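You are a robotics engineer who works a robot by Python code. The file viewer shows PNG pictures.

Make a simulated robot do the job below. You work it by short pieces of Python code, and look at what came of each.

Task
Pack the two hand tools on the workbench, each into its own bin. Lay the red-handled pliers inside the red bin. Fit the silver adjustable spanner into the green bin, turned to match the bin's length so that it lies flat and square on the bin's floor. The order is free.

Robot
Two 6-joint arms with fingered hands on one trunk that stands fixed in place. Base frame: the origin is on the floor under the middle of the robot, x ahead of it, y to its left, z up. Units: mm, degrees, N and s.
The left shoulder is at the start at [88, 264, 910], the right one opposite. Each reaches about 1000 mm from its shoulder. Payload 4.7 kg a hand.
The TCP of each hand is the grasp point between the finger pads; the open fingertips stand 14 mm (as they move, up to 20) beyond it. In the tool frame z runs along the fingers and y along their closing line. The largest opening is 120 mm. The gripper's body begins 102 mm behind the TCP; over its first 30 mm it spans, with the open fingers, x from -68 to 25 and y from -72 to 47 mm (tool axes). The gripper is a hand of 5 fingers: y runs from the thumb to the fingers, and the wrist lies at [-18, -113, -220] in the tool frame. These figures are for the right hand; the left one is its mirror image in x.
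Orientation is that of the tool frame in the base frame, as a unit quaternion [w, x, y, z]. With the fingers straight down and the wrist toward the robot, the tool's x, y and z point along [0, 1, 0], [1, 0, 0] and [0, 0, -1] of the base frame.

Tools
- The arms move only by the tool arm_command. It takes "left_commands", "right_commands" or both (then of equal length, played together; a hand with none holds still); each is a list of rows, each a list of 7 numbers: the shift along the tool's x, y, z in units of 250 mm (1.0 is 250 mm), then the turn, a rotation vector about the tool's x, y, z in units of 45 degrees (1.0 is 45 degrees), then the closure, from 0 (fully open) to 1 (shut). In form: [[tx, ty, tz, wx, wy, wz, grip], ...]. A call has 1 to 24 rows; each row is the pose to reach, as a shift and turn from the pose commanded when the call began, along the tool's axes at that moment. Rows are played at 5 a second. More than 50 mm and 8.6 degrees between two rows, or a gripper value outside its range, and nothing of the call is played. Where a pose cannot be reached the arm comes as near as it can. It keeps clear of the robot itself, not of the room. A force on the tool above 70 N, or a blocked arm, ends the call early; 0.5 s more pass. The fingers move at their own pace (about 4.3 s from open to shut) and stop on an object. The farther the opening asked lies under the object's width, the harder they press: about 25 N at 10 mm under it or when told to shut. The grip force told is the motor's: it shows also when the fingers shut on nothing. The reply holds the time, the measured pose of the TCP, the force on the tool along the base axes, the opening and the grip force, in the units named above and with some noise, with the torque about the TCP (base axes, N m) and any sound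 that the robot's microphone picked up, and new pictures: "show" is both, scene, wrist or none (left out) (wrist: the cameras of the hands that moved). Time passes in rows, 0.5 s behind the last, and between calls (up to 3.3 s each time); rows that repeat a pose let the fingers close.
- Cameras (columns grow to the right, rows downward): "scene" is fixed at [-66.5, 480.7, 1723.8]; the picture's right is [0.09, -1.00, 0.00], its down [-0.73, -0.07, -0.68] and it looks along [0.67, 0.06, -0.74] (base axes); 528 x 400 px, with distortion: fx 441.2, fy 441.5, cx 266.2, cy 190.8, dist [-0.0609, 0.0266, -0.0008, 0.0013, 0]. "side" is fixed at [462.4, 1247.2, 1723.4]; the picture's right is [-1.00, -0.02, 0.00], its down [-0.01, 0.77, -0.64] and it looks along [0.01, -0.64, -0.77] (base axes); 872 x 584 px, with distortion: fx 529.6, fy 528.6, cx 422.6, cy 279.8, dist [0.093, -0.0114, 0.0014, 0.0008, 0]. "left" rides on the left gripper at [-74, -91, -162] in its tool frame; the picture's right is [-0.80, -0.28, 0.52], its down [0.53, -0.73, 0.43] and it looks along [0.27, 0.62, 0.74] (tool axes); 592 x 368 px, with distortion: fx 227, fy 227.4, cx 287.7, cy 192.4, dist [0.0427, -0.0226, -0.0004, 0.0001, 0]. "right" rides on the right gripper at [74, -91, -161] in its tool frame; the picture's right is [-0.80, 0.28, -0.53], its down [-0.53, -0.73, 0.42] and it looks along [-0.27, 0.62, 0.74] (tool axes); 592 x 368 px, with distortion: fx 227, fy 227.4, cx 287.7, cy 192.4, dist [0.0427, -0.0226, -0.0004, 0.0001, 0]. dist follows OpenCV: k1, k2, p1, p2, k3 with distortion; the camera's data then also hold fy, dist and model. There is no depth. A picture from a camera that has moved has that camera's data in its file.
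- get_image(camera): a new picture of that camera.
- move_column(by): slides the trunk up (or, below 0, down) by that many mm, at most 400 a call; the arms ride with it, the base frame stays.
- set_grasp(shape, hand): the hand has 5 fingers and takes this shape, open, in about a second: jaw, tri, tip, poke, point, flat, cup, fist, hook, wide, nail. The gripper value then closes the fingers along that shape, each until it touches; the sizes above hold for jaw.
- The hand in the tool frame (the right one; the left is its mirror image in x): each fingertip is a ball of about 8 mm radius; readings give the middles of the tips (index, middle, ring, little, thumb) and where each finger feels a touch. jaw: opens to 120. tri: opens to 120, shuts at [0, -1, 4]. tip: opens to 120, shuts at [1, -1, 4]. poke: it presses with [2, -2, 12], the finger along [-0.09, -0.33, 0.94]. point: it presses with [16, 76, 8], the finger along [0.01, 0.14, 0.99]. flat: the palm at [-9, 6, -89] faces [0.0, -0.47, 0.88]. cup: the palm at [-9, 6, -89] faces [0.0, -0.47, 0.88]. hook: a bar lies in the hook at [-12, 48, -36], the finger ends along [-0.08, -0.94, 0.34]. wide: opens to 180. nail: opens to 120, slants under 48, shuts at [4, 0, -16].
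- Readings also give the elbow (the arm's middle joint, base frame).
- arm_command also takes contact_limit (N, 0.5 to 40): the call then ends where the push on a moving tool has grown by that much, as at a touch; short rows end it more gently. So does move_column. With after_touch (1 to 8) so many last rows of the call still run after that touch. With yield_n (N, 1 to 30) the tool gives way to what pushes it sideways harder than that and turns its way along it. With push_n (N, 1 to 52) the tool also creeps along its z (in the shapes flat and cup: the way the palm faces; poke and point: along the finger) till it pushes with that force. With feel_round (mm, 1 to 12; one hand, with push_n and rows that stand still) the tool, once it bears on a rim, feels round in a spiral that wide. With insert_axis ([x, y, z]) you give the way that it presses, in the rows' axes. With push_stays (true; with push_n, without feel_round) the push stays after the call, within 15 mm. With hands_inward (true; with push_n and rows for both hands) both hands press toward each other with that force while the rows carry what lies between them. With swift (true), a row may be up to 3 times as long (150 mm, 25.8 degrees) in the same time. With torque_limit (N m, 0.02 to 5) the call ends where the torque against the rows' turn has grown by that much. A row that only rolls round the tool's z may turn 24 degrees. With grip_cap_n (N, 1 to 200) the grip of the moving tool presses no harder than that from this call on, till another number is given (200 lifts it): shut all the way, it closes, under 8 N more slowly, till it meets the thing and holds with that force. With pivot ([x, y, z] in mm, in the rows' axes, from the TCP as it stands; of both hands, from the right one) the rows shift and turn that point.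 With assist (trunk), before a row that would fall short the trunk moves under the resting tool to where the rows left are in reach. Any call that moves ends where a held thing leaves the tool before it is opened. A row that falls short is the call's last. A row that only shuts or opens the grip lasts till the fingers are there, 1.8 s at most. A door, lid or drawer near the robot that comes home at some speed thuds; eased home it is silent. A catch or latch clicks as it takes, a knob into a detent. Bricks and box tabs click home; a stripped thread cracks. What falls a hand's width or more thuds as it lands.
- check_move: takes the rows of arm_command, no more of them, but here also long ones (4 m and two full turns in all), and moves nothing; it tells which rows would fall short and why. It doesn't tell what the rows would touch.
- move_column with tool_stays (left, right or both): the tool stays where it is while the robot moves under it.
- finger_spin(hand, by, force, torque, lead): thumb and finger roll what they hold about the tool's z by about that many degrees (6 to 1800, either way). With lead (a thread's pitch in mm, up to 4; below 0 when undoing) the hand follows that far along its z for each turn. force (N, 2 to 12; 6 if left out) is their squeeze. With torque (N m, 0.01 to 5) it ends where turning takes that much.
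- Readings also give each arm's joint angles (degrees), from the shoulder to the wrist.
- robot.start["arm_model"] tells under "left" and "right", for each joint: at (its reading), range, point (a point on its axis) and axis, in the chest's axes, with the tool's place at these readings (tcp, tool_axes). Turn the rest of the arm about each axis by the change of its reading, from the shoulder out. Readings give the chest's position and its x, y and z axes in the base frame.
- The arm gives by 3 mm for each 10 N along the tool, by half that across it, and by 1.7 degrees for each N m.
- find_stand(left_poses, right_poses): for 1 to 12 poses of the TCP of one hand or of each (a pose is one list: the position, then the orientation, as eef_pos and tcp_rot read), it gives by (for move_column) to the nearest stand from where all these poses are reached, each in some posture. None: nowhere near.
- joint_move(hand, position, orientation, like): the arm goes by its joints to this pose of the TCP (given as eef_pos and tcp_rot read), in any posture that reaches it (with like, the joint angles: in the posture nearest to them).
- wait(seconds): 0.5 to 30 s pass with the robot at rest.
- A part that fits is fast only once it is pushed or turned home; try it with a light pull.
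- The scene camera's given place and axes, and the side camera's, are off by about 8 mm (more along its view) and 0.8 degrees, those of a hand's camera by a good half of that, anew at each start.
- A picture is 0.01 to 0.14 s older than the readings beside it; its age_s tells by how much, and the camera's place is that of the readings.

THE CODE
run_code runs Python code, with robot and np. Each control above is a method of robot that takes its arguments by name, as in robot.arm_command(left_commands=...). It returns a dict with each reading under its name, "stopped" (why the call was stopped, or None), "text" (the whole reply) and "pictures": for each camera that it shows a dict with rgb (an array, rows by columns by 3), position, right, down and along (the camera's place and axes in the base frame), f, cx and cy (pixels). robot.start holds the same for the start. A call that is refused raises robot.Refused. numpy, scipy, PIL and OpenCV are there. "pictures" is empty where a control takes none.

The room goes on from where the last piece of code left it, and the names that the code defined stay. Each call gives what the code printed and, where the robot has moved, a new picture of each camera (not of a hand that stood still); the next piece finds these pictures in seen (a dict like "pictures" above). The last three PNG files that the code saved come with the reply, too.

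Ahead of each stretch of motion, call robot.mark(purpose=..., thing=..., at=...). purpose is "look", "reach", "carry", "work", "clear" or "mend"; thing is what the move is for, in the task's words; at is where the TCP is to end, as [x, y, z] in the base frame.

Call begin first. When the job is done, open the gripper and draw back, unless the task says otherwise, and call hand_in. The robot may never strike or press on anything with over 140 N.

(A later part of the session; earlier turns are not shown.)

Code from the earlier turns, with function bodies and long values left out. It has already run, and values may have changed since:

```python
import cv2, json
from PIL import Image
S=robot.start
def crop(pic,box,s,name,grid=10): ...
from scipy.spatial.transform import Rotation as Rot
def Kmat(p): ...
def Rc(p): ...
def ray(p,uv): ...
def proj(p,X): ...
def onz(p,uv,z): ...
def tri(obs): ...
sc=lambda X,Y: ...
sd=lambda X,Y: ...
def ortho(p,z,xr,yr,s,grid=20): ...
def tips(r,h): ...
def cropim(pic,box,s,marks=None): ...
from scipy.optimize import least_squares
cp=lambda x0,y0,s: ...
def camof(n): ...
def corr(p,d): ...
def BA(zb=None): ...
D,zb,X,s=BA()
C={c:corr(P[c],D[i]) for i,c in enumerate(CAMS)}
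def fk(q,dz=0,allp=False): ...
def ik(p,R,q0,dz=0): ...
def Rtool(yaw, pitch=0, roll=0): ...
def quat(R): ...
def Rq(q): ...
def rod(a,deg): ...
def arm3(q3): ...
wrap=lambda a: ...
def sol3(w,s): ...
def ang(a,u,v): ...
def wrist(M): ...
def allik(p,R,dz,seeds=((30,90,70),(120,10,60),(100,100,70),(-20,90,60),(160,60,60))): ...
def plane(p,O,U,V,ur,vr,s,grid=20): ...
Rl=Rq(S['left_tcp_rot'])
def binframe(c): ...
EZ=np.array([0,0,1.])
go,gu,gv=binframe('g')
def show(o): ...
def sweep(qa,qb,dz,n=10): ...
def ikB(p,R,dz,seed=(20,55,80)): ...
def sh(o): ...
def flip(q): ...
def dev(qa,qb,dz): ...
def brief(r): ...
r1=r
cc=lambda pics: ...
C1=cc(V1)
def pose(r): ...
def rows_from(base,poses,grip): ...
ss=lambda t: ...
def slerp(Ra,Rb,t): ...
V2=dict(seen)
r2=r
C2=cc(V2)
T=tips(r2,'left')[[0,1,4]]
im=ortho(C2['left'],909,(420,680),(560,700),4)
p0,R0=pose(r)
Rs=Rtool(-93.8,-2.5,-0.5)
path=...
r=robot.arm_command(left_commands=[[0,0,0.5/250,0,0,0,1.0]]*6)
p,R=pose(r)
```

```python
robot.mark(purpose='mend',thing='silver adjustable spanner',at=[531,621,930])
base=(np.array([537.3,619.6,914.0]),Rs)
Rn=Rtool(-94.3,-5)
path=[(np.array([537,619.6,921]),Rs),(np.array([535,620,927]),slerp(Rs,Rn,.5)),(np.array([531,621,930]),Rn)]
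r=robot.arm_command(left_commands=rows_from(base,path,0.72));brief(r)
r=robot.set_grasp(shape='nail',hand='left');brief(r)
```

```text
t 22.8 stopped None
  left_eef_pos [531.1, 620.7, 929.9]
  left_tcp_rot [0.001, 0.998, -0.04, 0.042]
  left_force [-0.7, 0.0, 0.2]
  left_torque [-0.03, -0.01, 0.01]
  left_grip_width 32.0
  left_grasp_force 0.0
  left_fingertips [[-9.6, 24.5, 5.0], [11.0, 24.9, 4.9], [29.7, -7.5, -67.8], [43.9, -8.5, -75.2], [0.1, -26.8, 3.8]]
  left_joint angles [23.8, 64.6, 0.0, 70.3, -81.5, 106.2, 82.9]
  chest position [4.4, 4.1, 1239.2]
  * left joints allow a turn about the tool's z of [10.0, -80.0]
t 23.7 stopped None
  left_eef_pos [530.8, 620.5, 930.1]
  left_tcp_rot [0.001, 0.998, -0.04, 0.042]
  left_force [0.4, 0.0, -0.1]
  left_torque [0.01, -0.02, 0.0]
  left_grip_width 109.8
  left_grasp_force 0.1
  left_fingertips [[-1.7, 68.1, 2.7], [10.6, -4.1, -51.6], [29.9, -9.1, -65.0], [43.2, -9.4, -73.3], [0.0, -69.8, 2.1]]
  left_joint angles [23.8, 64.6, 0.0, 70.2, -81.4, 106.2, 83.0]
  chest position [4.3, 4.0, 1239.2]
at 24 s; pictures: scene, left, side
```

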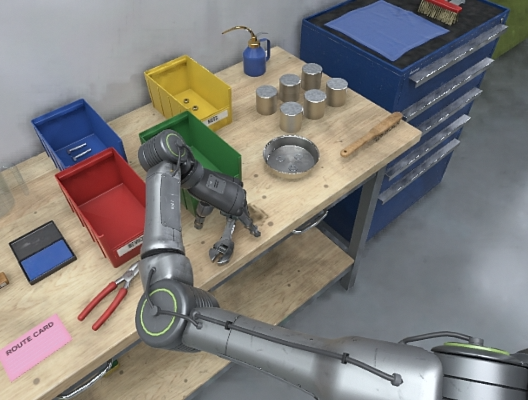

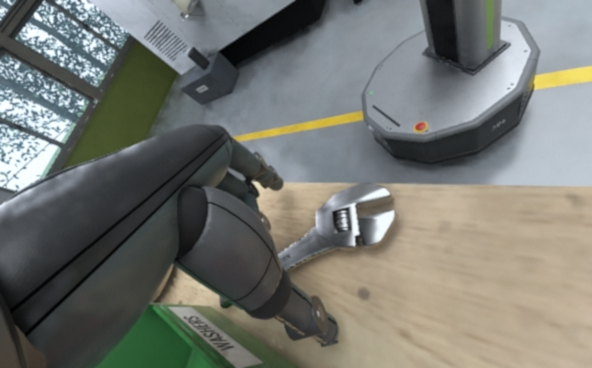

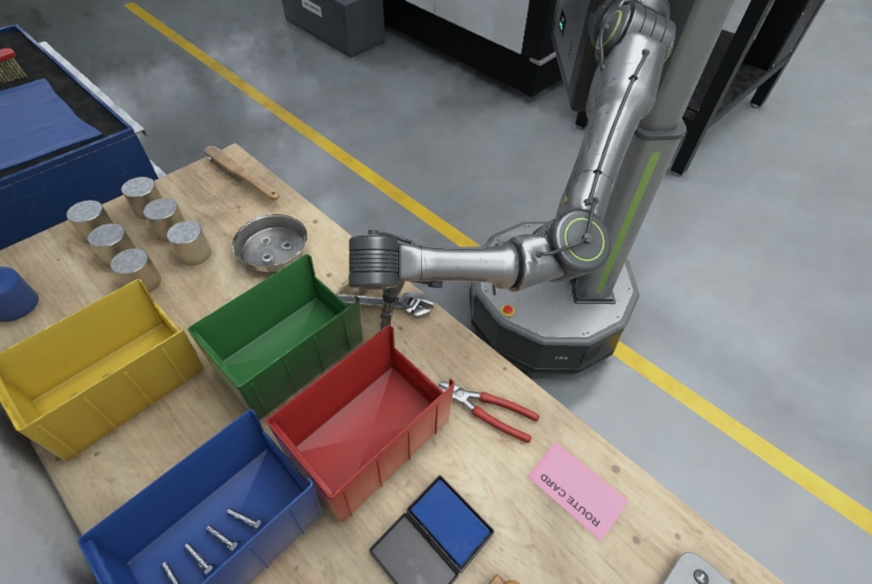

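```python
V3=dict(seen);r3=r;C3=cc(V3)
im=ortho(C3['left'],909,(420,680),(560,700),4)
Image.fromarray(np.vstack([im,ortho(C2['left'],909,(420,680),(560,700),4)])).save('a.png')
p,R=pose(r1)
Image.fromarray(np.hstack([plane(C1['scene'],p+18*R[:,0],R[:,1],R[:,2],(-180,100),(-280,30),2.5),plane(C['side'],np.array(S['left_eef_pos'])+18*Rl[:,0],Rl[:,1],Rl[:,2],(-180,100),(-280,30),2.5)])).save('b.png')
Image.fromarray(np.hstack([cropim(C3['scene'],(120,110,280,270),5),cropim(C3['side'],(320,200,480,360),5)])).save('c.png')
head=np.array([[448,622],[452,612],[465,602],[485,596],[505,598],[514,610],[516,620],[510,634],[494,645],[488,640],[486,650],[477,652],[465,648],[454,639],[478,629],[474,616],[449,627]],np.float32)
hand=np.array([[514,609],[545,609],[600,605],[640,602],[650,608],[650,618],[640,624],[600,626],[540,630],[510,635],[516,620]],np.float32)
tot=0;mx=0
for poly,th in((head,11.5),(hand,7.3)):
    m=cv2.moments(poly);print(m['m00'],m['m10']/m['m00']);tot+=m['m00']*th;mx+=np.array([m['m10'],m['m01']])*th
print(tot*7.8e-3,mx/tot)
```

```text
2367.5 484.7246040126716
2875.0 580.0129855072463
376.06725 [526.2 619.6]
at 24 s; pictures: a.png, b.png, c.png
```

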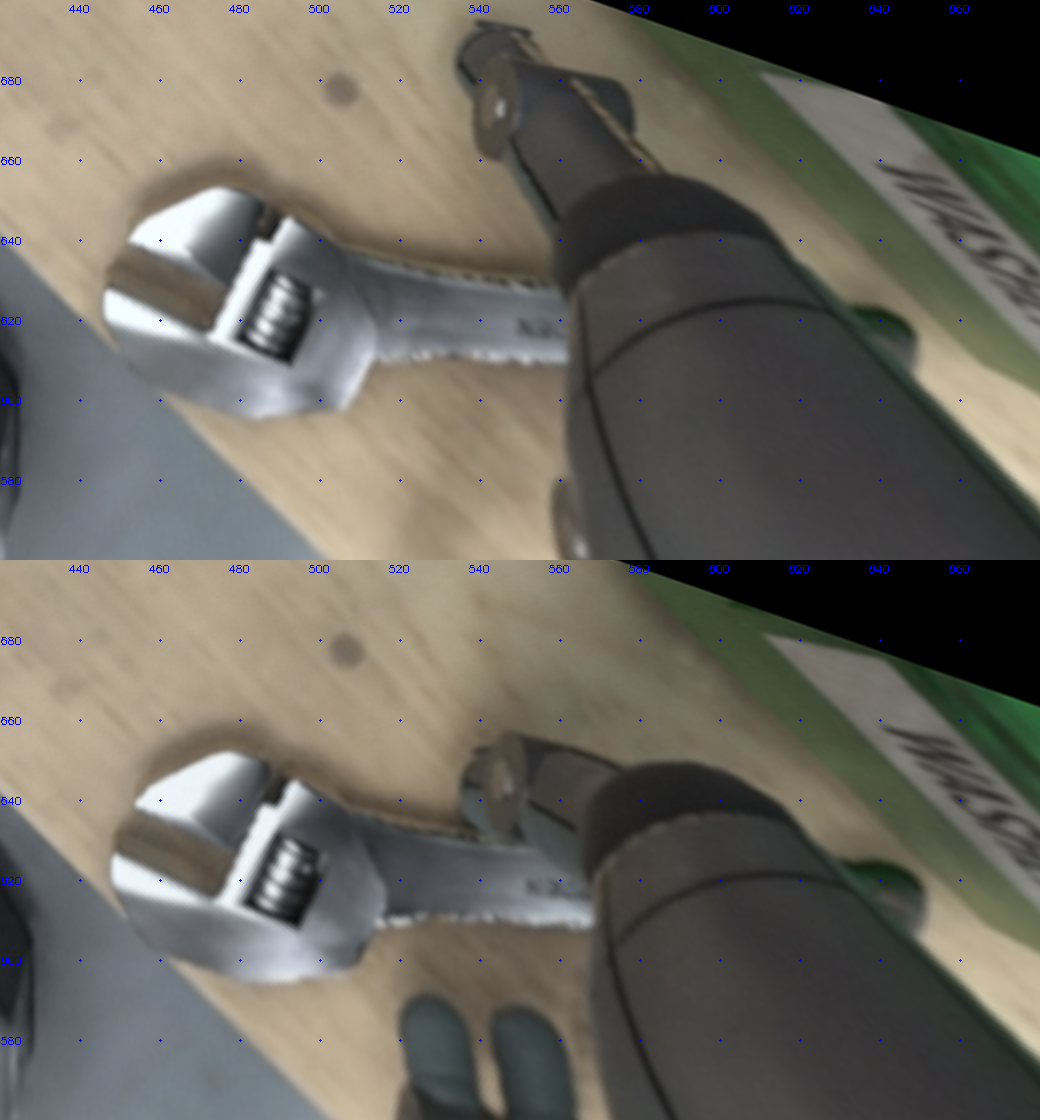

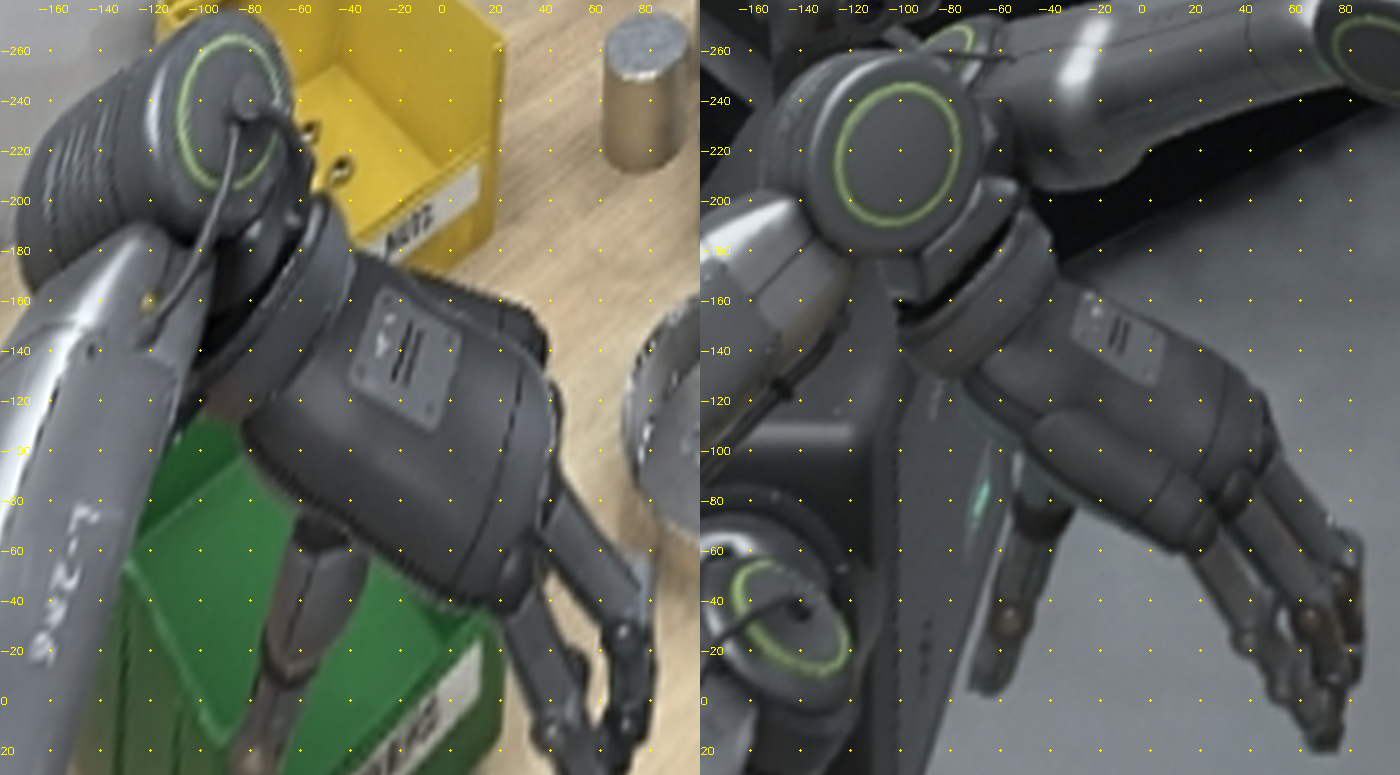

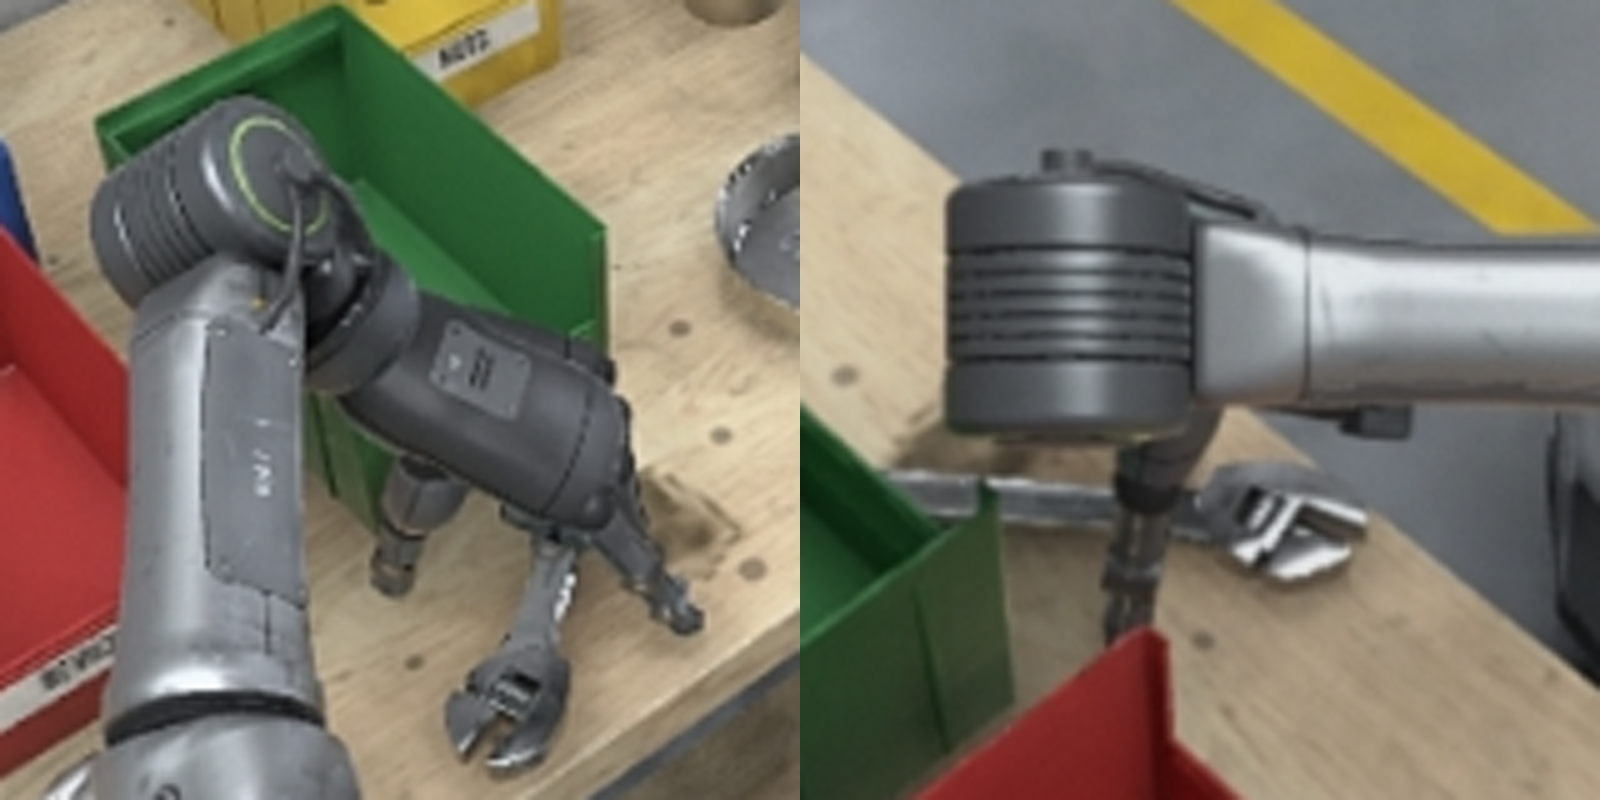

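```python
robot.mark(purpose='reach',thing='silver adjustable spanner',at=[531,621,902])
base=(np.array([531,621,930.]),Rn)
path=[(np.array([531,621,930-12*i/10]),Rn) for i in range(1,11)]
r=robot.arm_command(left_commands=rows_from(base,path,0.71));brief(r);print(tips(r,'left'));base=path[-1]
```

```text
t 26.2 stopped None
  left_eef_pos [530.1, 621.2, 918.2]
  left_tcp_rot [0.001, 0.998, -0.04, 0.042]
  left_force [-0.1, -0.9, -0.6]
  left_torque [0.02, -0.01, -0.02]
  left_grip_width 35.1
  left_grasp_force 0.1
  left_fingertips [[-1.9, 26.5, -15.0], [10.4, -5.0, -55.4], [30.6, -8.0, -65.6], [43.2, -9.4, -73.3], [-2.6, -27.3, -15.8]]
  left_joint angles [23.3, 63.9, 0.0, 69.6, -82.3, 105.8, 81.9]
  chest position [4.3, 4.0, 1239.2]
  * left joints allow a turn about the tool's z of [10.0, -80.0]
[[524.8 595.  933. ]
 [536.2 625.7 974.3]
 [555.6 627.1 986.1]
 [567.6 627.5 994.9]
 [528.4 648.7 933.8]]
at 26 s; pictures: scene, left, side
```

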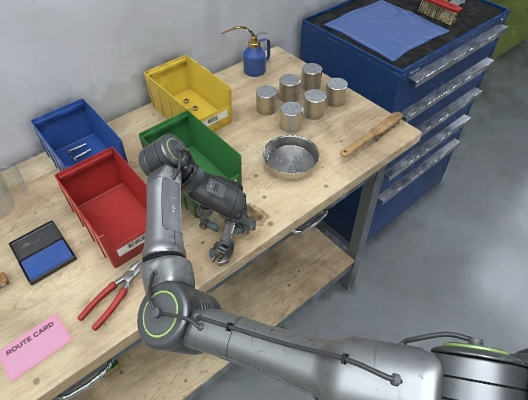

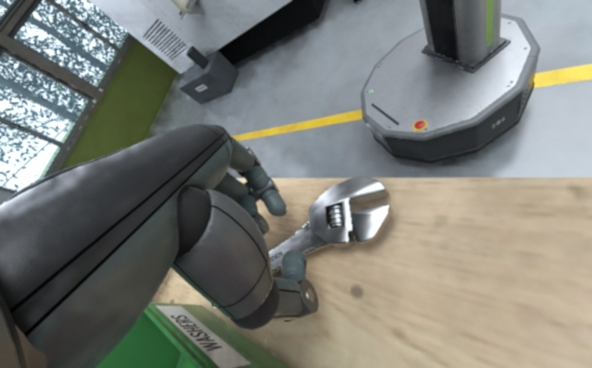

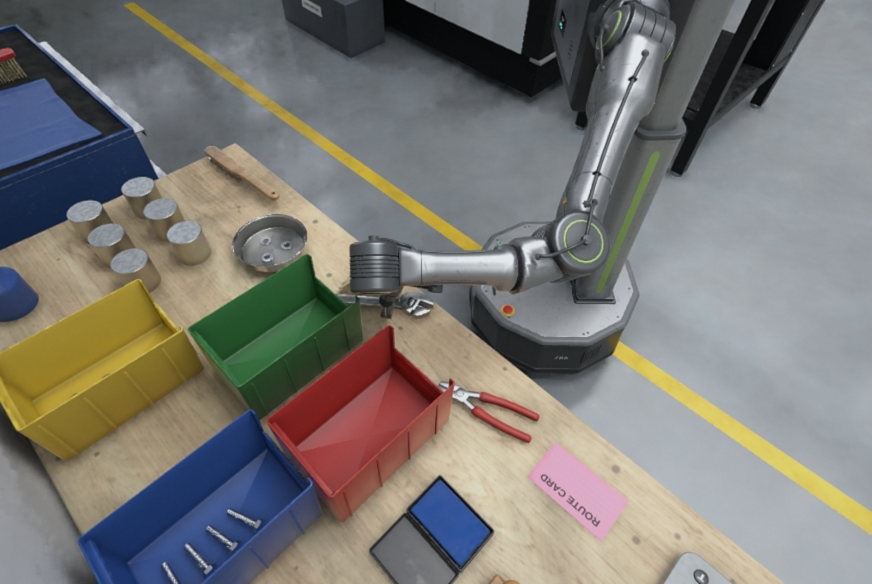

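```python
path=[(np.array([532,620.6,z]),Rn) for z in(913,908,903,900,898,897,896,895,894,893,892)]
r=robot.arm_command(left_commands=rows_from(base,path,0.71),contact_limit=3);brief(r);print(tips(r,'left'))
def touches(r):
    p,R=pose(r)
    for t in r.get('left_touch',[]):
        if t is not None: print('touch',p+R@t)
touches(r)
```

```text
t 29.4 stopped stopped in row 11 (left hand): the force on the tool changed by as much as was asked; the commanded pose now lies on the row's line, as far along as the tool got
  left_eef_pos [532.7, 622.3, 893.5]
  left_tcp_rot [0.002, 0.998, -0.04, 0.041]
  left_force [-1.7, -0.2, 3.7]
  left_torque [-0.08, 0.01, 0.0]
  left_grip_width 34.2
  left_grasp_force 0.0
  left_fingertips [[-2.7, 25.1, -14.8], [10.4, -5.0, -55.4], [30.6, -8.0, -65.6], [43.2, -9.4, -73.3], [-2.6, -27.3, -15.8]]
  left_joint angles [22.9, 61.9, 0.0, 67.8, -84.5, 105.2, 79.7]
  chest position [3.9, 3.7, 1239.2]
  * left_touch [[-6.5, 21.6, -6.0], None, None, None, None]
  * left joints allow a turn about the tool's z of [10.0, -80.0]
  * stopped in row 11 (left hand) the force on the tool changed by as much as was asked; the commanded pose now lies on the row's line, as far along as the tool got
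[[526.8 597.6 908. ]
 [538.9 626.9 949.6]
 [558.4 628.3 961.4]
 [570.4 628.8 970.1]
 [531.  649.8 909. ]]
touch [524.  601.3 899. ]
at 29 s; pictures: scene, left, side
```

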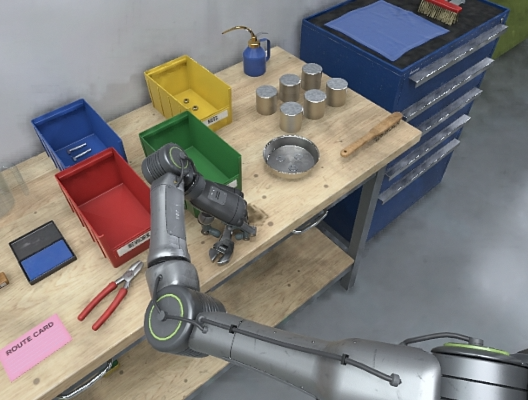

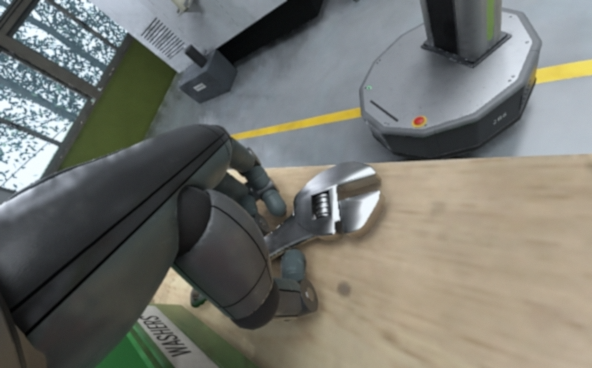

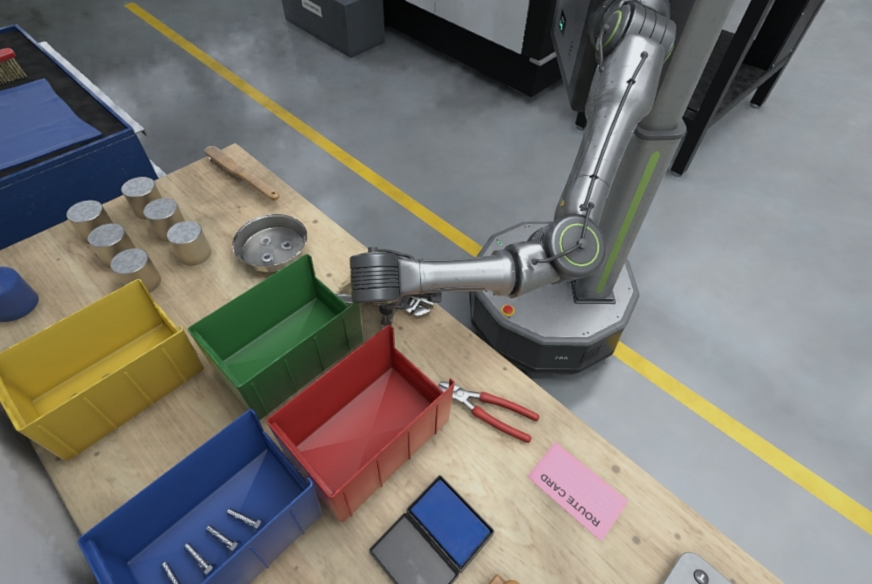

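```python
r=robot.arm_command(left_commands=[[0,1/250,0,-1/45,0,0,1.0]]*7,grip_cap_n=12,push_n=4);brief(r);print(tips(r,'left'));touches(r)
```

```text
t 31.4 stopped None
  left_eef_pos [532.7, 622.3, 893.0]
  left_tcp_rot [0.011, 0.998, -0.039, 0.04]
  left_force [1.8, 1.1, 5.2]
  left_torque [-0.01, 0.04, -0.03]
  left_grip_width 17.9
  left_grasp_force 12.3
  left_fingertips [[-3.7, 15.0, -15.3], [9.9, -4.5, -66.5], [29.1, -7.0, -74.0], [43.0, -8.9, -81.5], [-3.3, -21.6, -16.9]]
  left_joint angles [23.1, 61.8, 0.0, 66.9, -84.0, 105.5, 79.1]
  chest position [4.1, 3.6, 1239.3]
  * left_mean force [0.41, 0.25, 3.11]
  * left_touch [[-4.8, 10.1, -14.3], None, None, None, [-4.2, -15.9, -15.0]]
  * right_mean force [-0.21, 0.12, -0.06]
  * left joints allow a turn about the tool's z of [10.0, -80.0]
[[526.6 608.  908.2]
 [537.6 627.7 960. ]
 [556.3 628.9 969. ]
 [569.7 629.9 977.5]
 [529.8 644.5 909.2]]
touch [526.  613.  907.1]
touch [528.6 638.8 907.3]
at 31 s; pictures: scene, left, side
```

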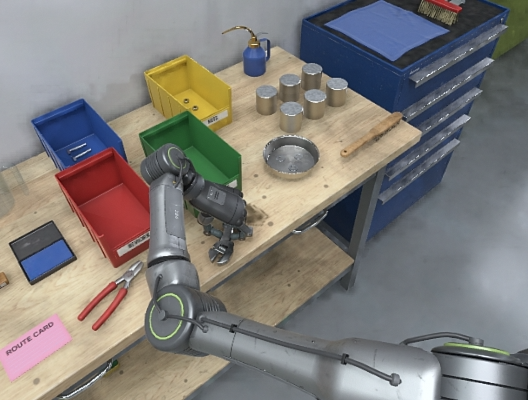

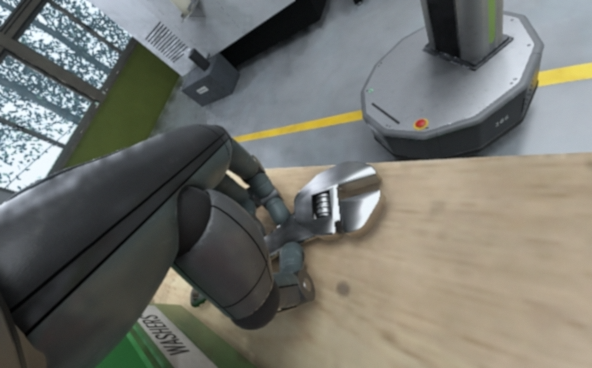

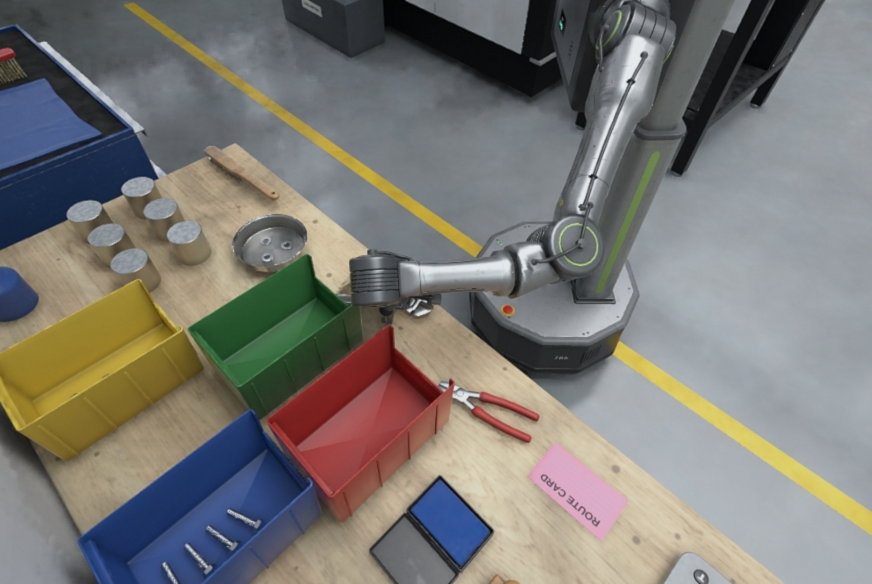

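```python
V4=dict(seen);r4=r
robot.mark(purpose='carry',thing='silver adjustable spanner',at=[692,720,897])
p0,R0=pose(r)
path=[(p0+d,R0) for d in([0,0,4],[-0.5,-0.5,10],[-1.5,-1.5,18],[-2.5,-2.5,26])]
r=robot.arm_command(left_commands=rows_from((p0,R0),path,1.0));brief(r);print(tips(r,'left'));touches(r)
```

```text
t 32.7 stopped None
  left_eef_pos [530.0, 617.4, 916.2]
  left_tcp_rot [0.011, 0.998, -0.039, 0.04]
  left_force [0.0, 0.5, -2.6]
  left_torque [0.01, 0.0, -0.04]
  left_grip_width 14.7
  left_grasp_force 11.8
  left_fingertips [[-4.3, 12.9, -14.9], [9.8, -2.8, -69.7], [30.3, -6.5, -77.1], [44.0, -6.9, -83.9], [-4.4, -20.5, -14.4]]
  left_joint angles [23.1, 63.7, 0.0, 69.6, -81.4, 105.8, 81.9]
  chest position [4.4, 4.2, 1239.2]
  * left_touch [[-3.4, 7.4, -11.6], None, None, None, [-5.2, -15.2, -6.8]]
  * left joints allow a turn about the tool's z of [10.0, -80.0]
[[ 523.5  605.2  930.9]
 [ 534.5  621.2  986.4]
 [ 554.5  623.5  995.4]
 [ 567.6  623.  1003.2]
 [ 526.1  638.5  929.8]]
touch [525.1 610.6 927.6]
touch [525.5 633.1 922.3]
at 33 s; pictures: scene, left, side
```

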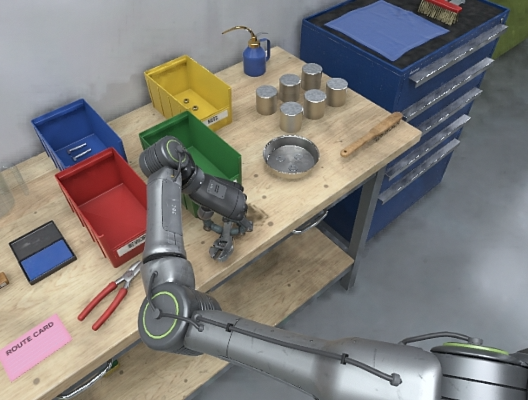

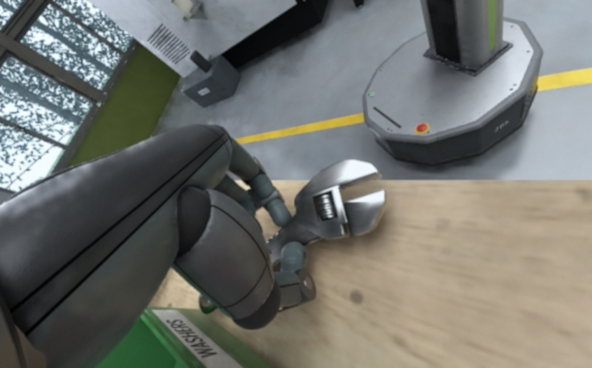

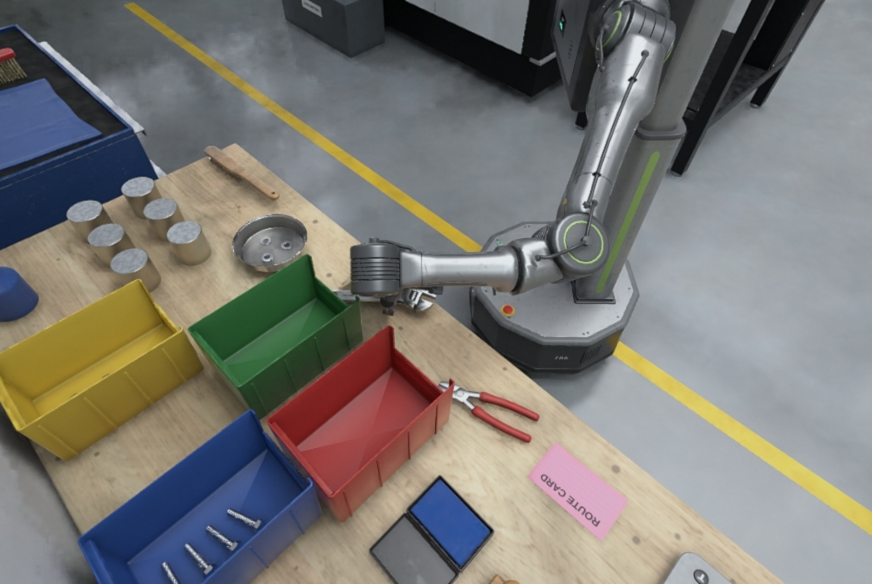

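```python
V5=dict(seen);r5=r;C4=cc(V4);C5=cc(V5)
g=robot.get_image(camera='left');print(g.keys(),g['text'][:300])
G=g['pictures']['left']
box=(170,140,410,340)
Image.fromarray(np.vstack([np.hstack([cropim(V4['left'],box,3),cropim(V5['left'],box,3)]),np.hstack([cropim(G,box,3),cropim(V5['scene'],(170,180,290,280),6)])])).save('a.png')
Image.fromarray(np.vstack([ortho(C5[c],929,(420,680),(570,680),4) for c in('left','scene','side')])).save('b.png')
```

```text
dict_keys(['stopped', 'text', 'taken', 'pictures']) taken
at 33 s; pictures: a.png, b.png
```

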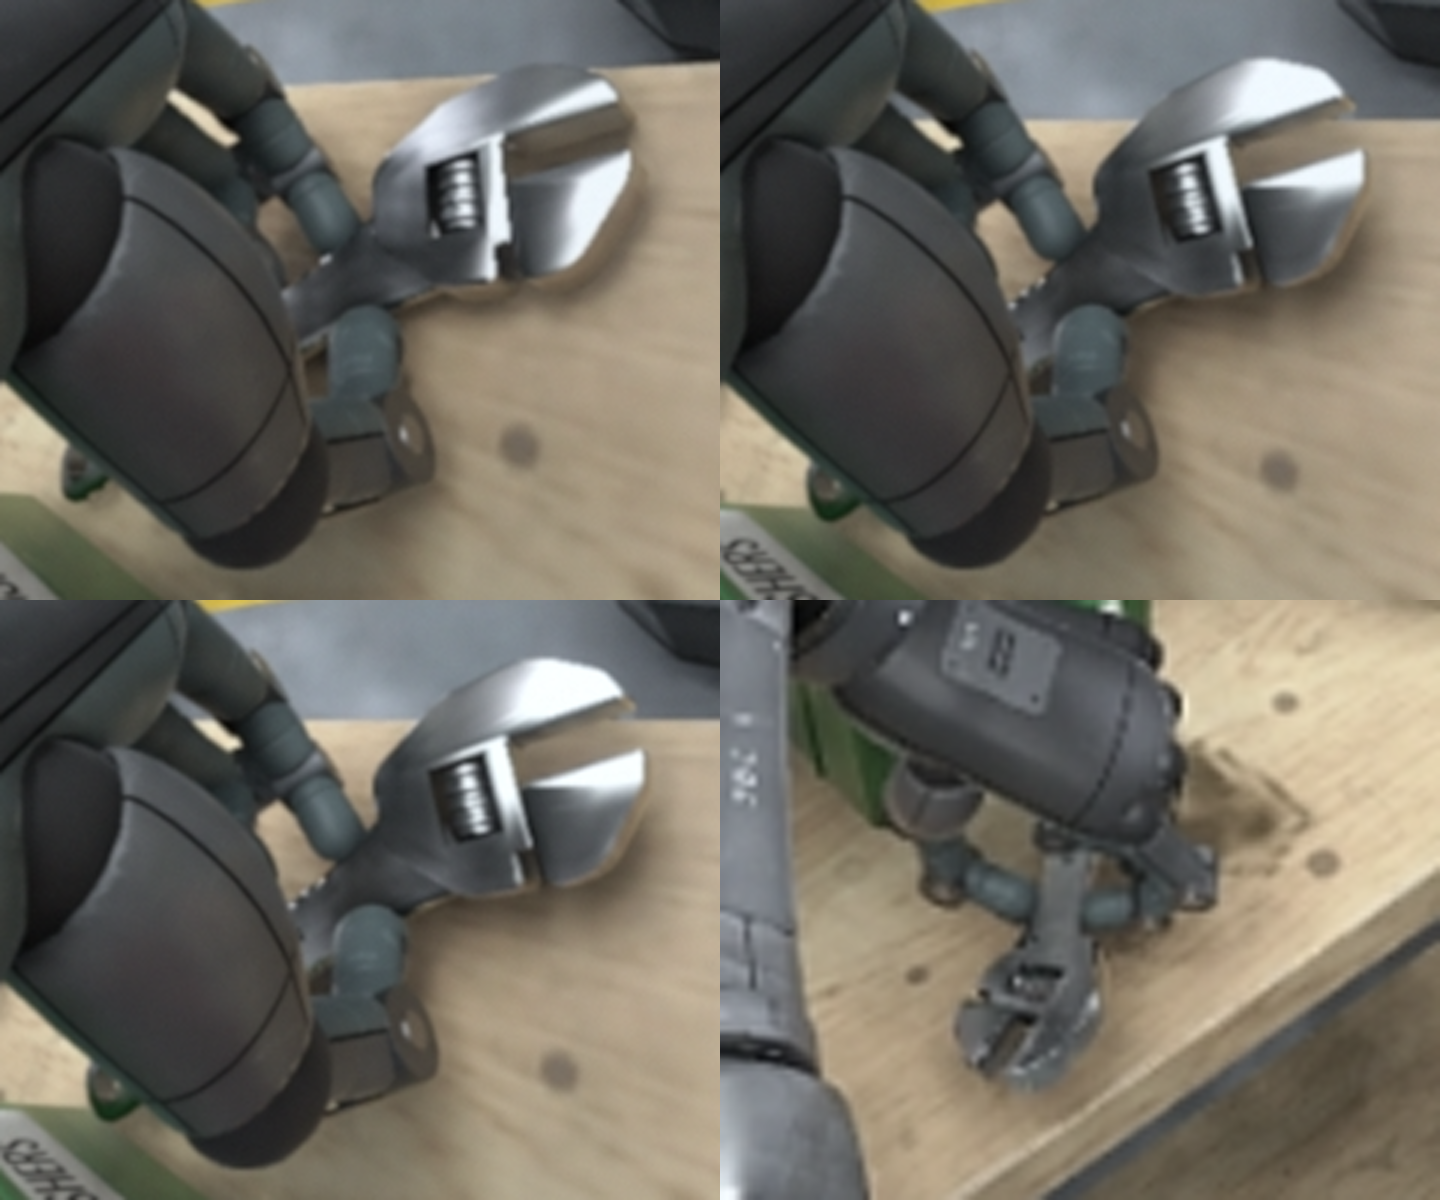

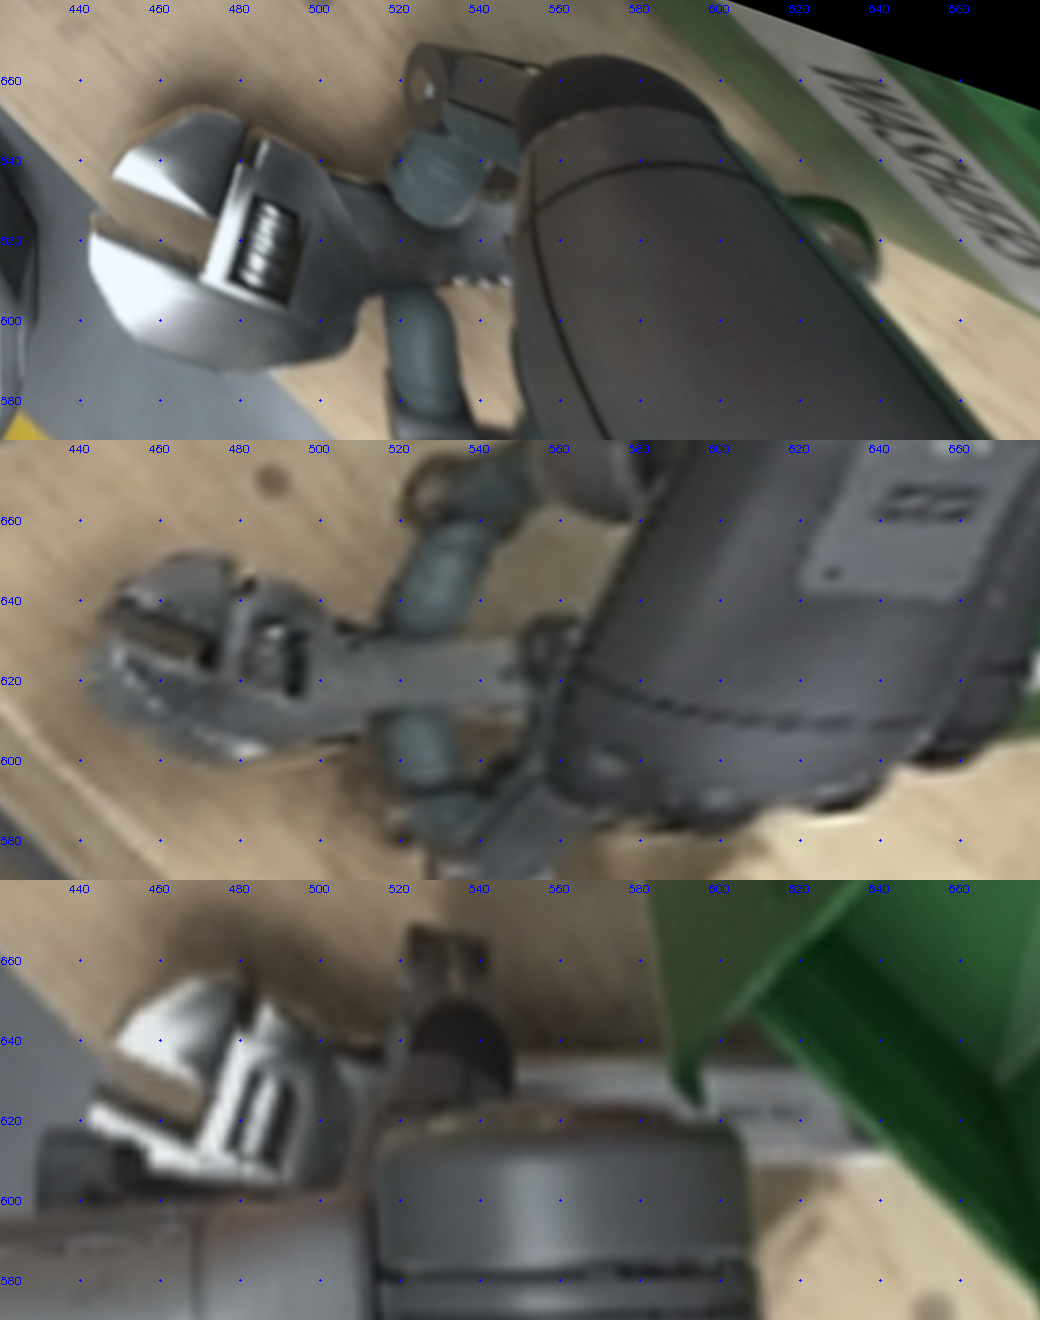

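```python
f3=cp(170,140,3)
feat={'TL':((427,163),(428,165),911.5),'TR':((478,150),(486,151),911.5),'BR':((487,230),(504,232),911.5),'BL':((430,238),(446,243),911.5),'jaw':((630,151),(643,151),908),'fr':((497,277),(522,287),911),'end':((80,500),(112,521),904)}
M=np.array([onz(C4['left'],f3(*a),z-0.7) for a,b,z in feat.values()]);print(M)
UV=np.array([f3(*b) for a,b,z in feat.values()])
wc=M[:4].mean(0);cen=np.array([527,625,905.])
ext=[(wc,'scene',[488,624,929]),(wc,'side',[486,619,929]),(M[4],'side',[449,640,929])]
def mv(v,Q): return (Q-cen)@Rot.from_rotvec(np.radians(v[3:])).as_matrix().T+cen+v[:3]
def res(v): return np.concatenate([(proj(C5['left'],mv(v,M))-UV).ravel()]+[(proj(C5[c],mv(v,m))-proj(C5[c],w)).ravel()*.7 for m,c,w in ext])
s=least_squares(res,[0,0,20,0,0,0]);print(s.x,s.fun)
Image.fromarray(np.vstack([ortho(C4[c],908.5,(420,680),(570,680),4) for c in('left','scene','side')])).save('a.png')
Image.fromarray(np.vstack([ortho(C5[c],z,(520,680),(590,660),6) for c,z in(('left',926),('side',926),('left',920),('side',920))])).save('b.png')
```

```text
[[492.4 607.2 910.8]
 [479.4 614.3 910.8]
 [488.  634.  910.8]
 [501.3 626.1 910.8]
 [452.5 637.7 907.3]
 [491.8 644.9 910.3]
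 [649.4 617.6 903.3]]
[ -4.9   0.5  19.8 -11.5   3.2   2.4] [ 0.9  0.4 -0.7  0.2  0.4  1.4 -0.1  0.9  0.  -1.   0.  -0.9 -0.3 -0.4  0.8 -0.2 -0.  -0.5  0.6 -1.2]
at 33 s; pictures: a.png, b.png
```

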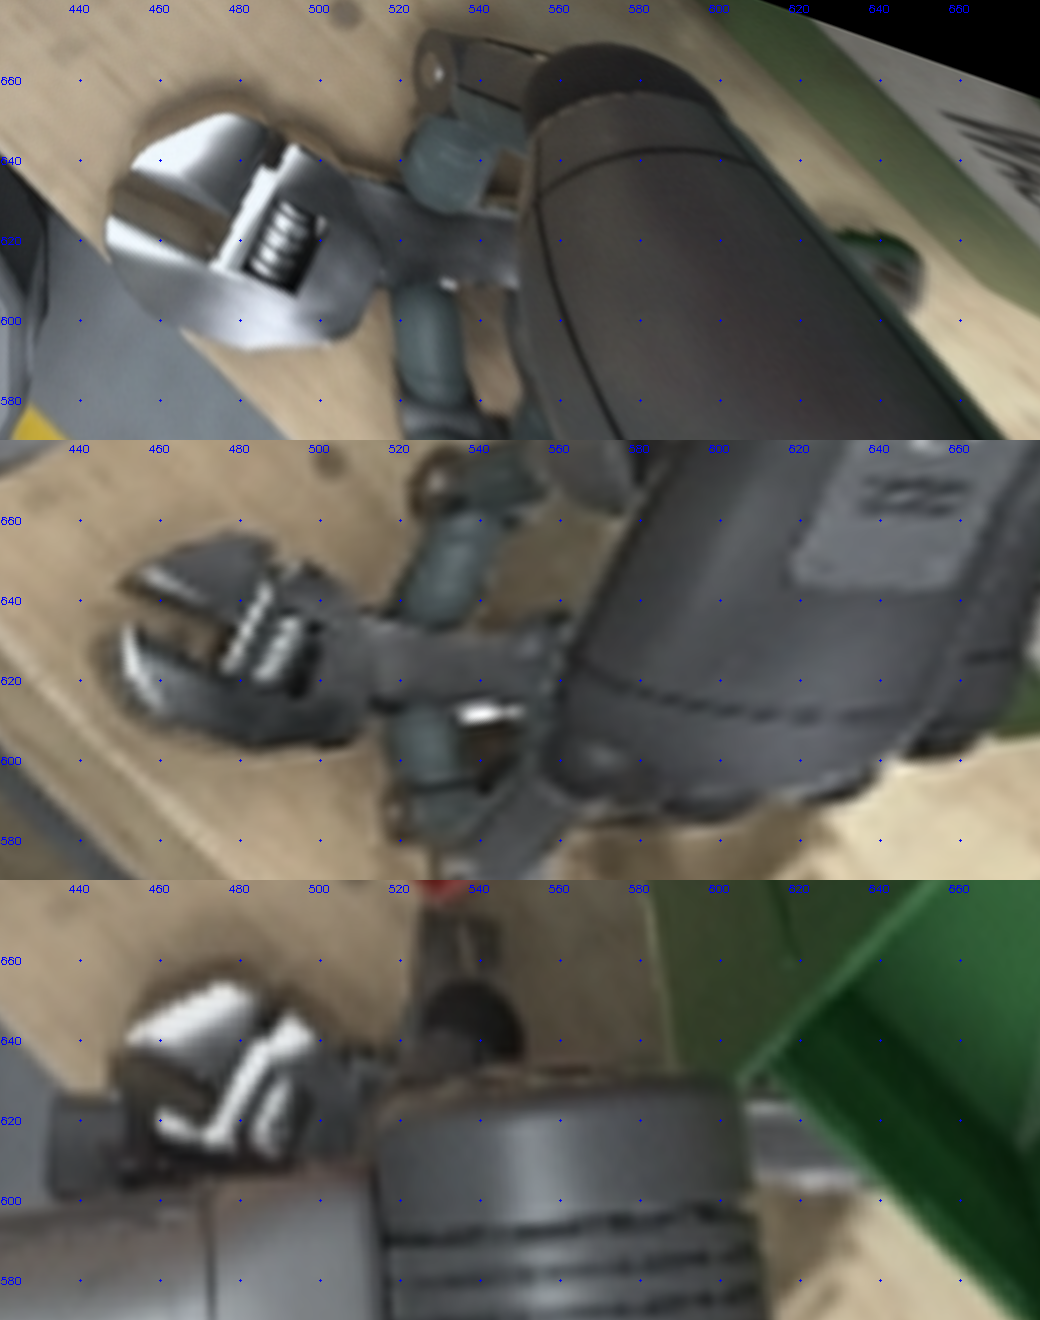

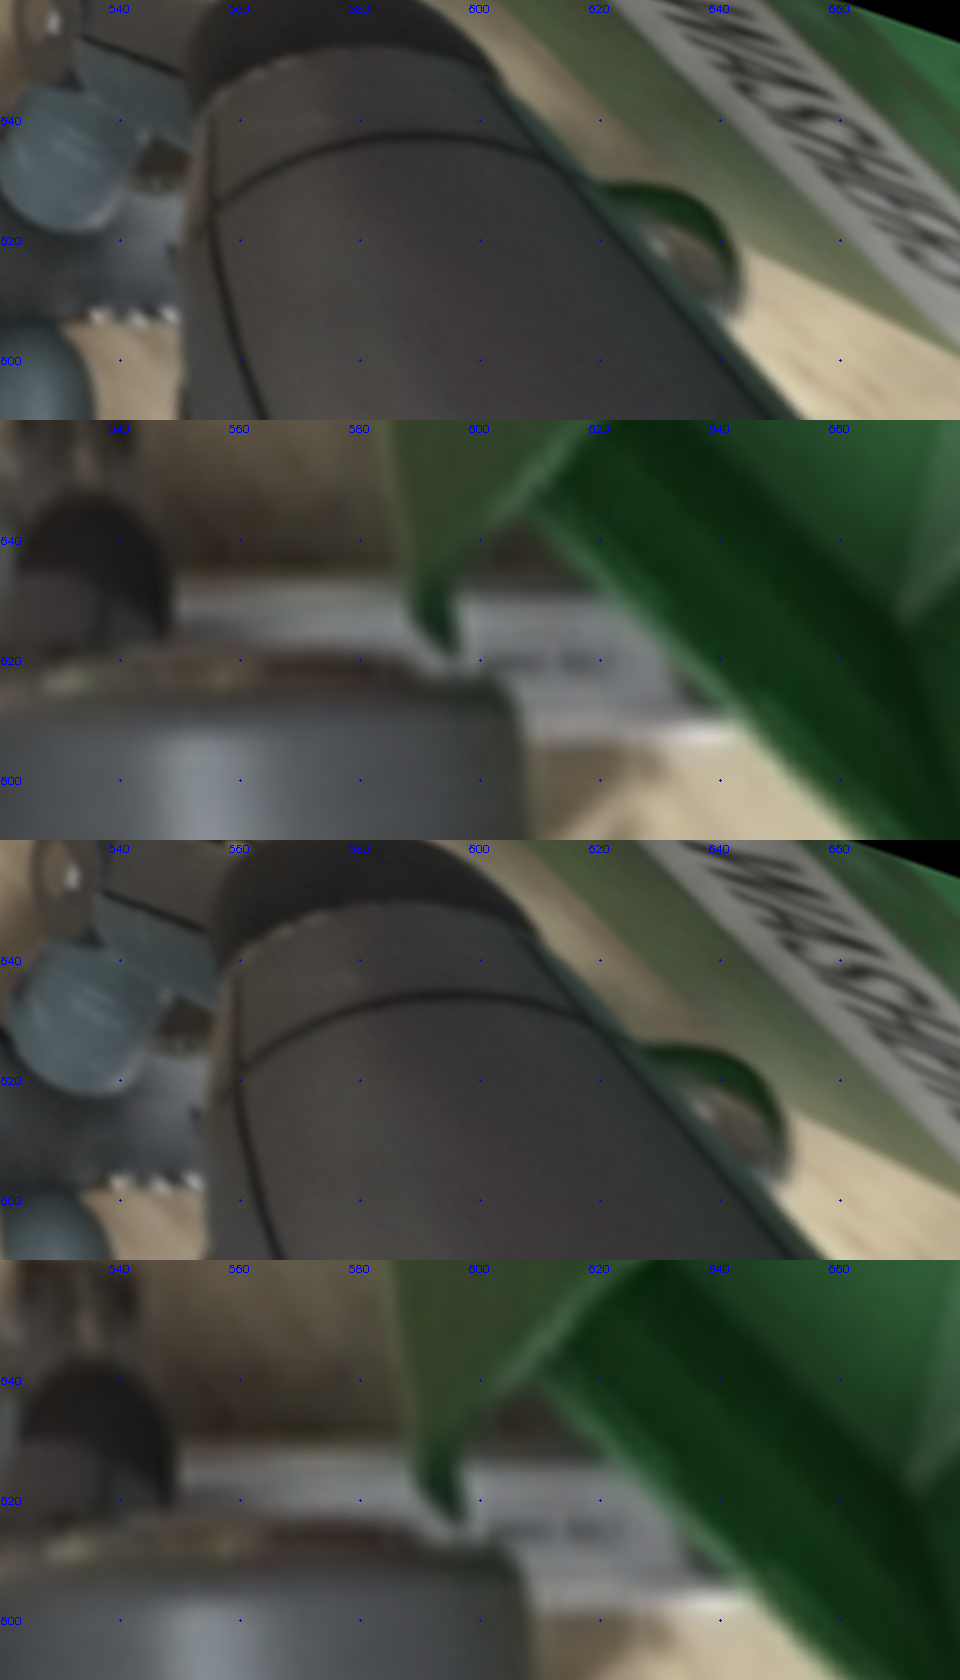

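```python
p0,R0=pose(r)
def ypr(R):
    s=least_squares(lambda v:Rot.from_matrix(Rtool(*v).T@R).as_rotvec(),[np.degrees(np.arctan2(R[1,1],R[0,1])),0,0]);return s.x
a0=ypr(R0);print(a0)
pe=go-19*gu-3*gv+1036*EZ
N=24;path=[]
for i in range(1,N+1):
    t=i/N;p=p0+(pe-p0)*ss((t-.30)/.70)-4*gu*np.sin(np.pi*min(1,t/.45));p[2]=p0[2]+(1042-p0[2])*ss(t/.48)-6*ss((t-.8)/.2)
    path.append((p,Rtool(a0[0]+(-46.9-a0[0])*ss((t-.28)/.68),a0[1]+(-7.5-a0[1])*ss(t/.35),a0[2]*(1-ss(t)))))
for p,R in path[::2]: print(p,sh(ikB(p,R,340)))
rows=rows_from((p0,R0),path,1.0)
ck=robot.check_move(left_commands=rows);print(ck['text'])
if ck['text'].startswith('every row'):
    r=robot.arm_command(left_commands=rows);brief(r);touches(r)
```

```text
[-94.5  -4.6  -1.1]
[529.2 616.6 918.9] m  9 sv 159 [  23   63    0   69   99 -106  -98]
[527.8 615.2 937.4] m  9 sv 161 [  23   65    0   71  101 -106  -96]
[527.2 614.6 966.7] m 10 sv 162 [  23   68    0   73  104 -105  -94]
[527.5 614.9 999.1] m  9 sv 161 [  25   70    0   75  107 -106  -92]
[ 533.9  619.2 1026.6] m  9 sv 157 [  27   72    0   74  108 -106  -90]
[ 551.4  630.5 1041.3] m 10 sv 151 [  30   72    0   71  105 -105  -86]
[ 575.2  645.  1042. ] m 12 sv 144 [  33   71    0   67  101 -103  -83]
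[ 603.4  662.2 1042. ] m 15 sv 135 [  36   69    0   61   96 -100  -79]
[ 632.5  679.9 1042. ] m 18 sv 123 [ 40  67   0  55  90 -97 -76]
[ 659.3  696.3 1042. ] m 20 sv 108 [ 45  65   0  49  84 -95 -74]
[ 680.5  709.2 1040.1] m 22 sv  92 [ 49  64   0  43  79 -93 -74]
[ 692.7  716.6 1036.7] m 24 sv  77 [ 52  63   0  37  76 -91 -76]
every row is in reach
left fingertips at the last pose, as now bent (base frame): [[698.0, 704.0, 1052.0], [692.0, 721.0, 1109.0], [703.0, 736.0, 1118.0], [712.0, 745.0, 1126.0], [675.0, 729.0, 1052.0]]
t 38.5 stopped None
  left_eef_pos [693.3, 716.8, 1037.7]
  left_tcp_rot [-0.026, 0.929, 0.365, 0.06]
  left_force [0.8, 0.9, -2.9]
  left_torque [0.02, 0.0, -0.05]
  left_grip_width 14.5
  left_grasp_force 12.1
  left_fingertips [[-4.3, 14.7, -14.9], [9.8, -2.8, -69.7], [29.7, -5.2, -77.3], [43.8, -5.3, -83.8], [-2.0, -20.8, -16.2]]
  left_joint angles [51.9, 63.0, 0.0, 38.1, -104.2, 91.6, 104.9]
  chest position [6.0, 3.4, 1239.7]
  * left_touch [[-2.9, 8.2, -12.1], None, None, None, [-6.8, -15.6, -6.8]]
  * left joints allow a turn about the tool's z of [10.0, -40.0]
touch [ 695.7  707.7 1049.3]
touch [ 677.1  723.  1043.6]
at 38 s; pictures: scene, left, side
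```

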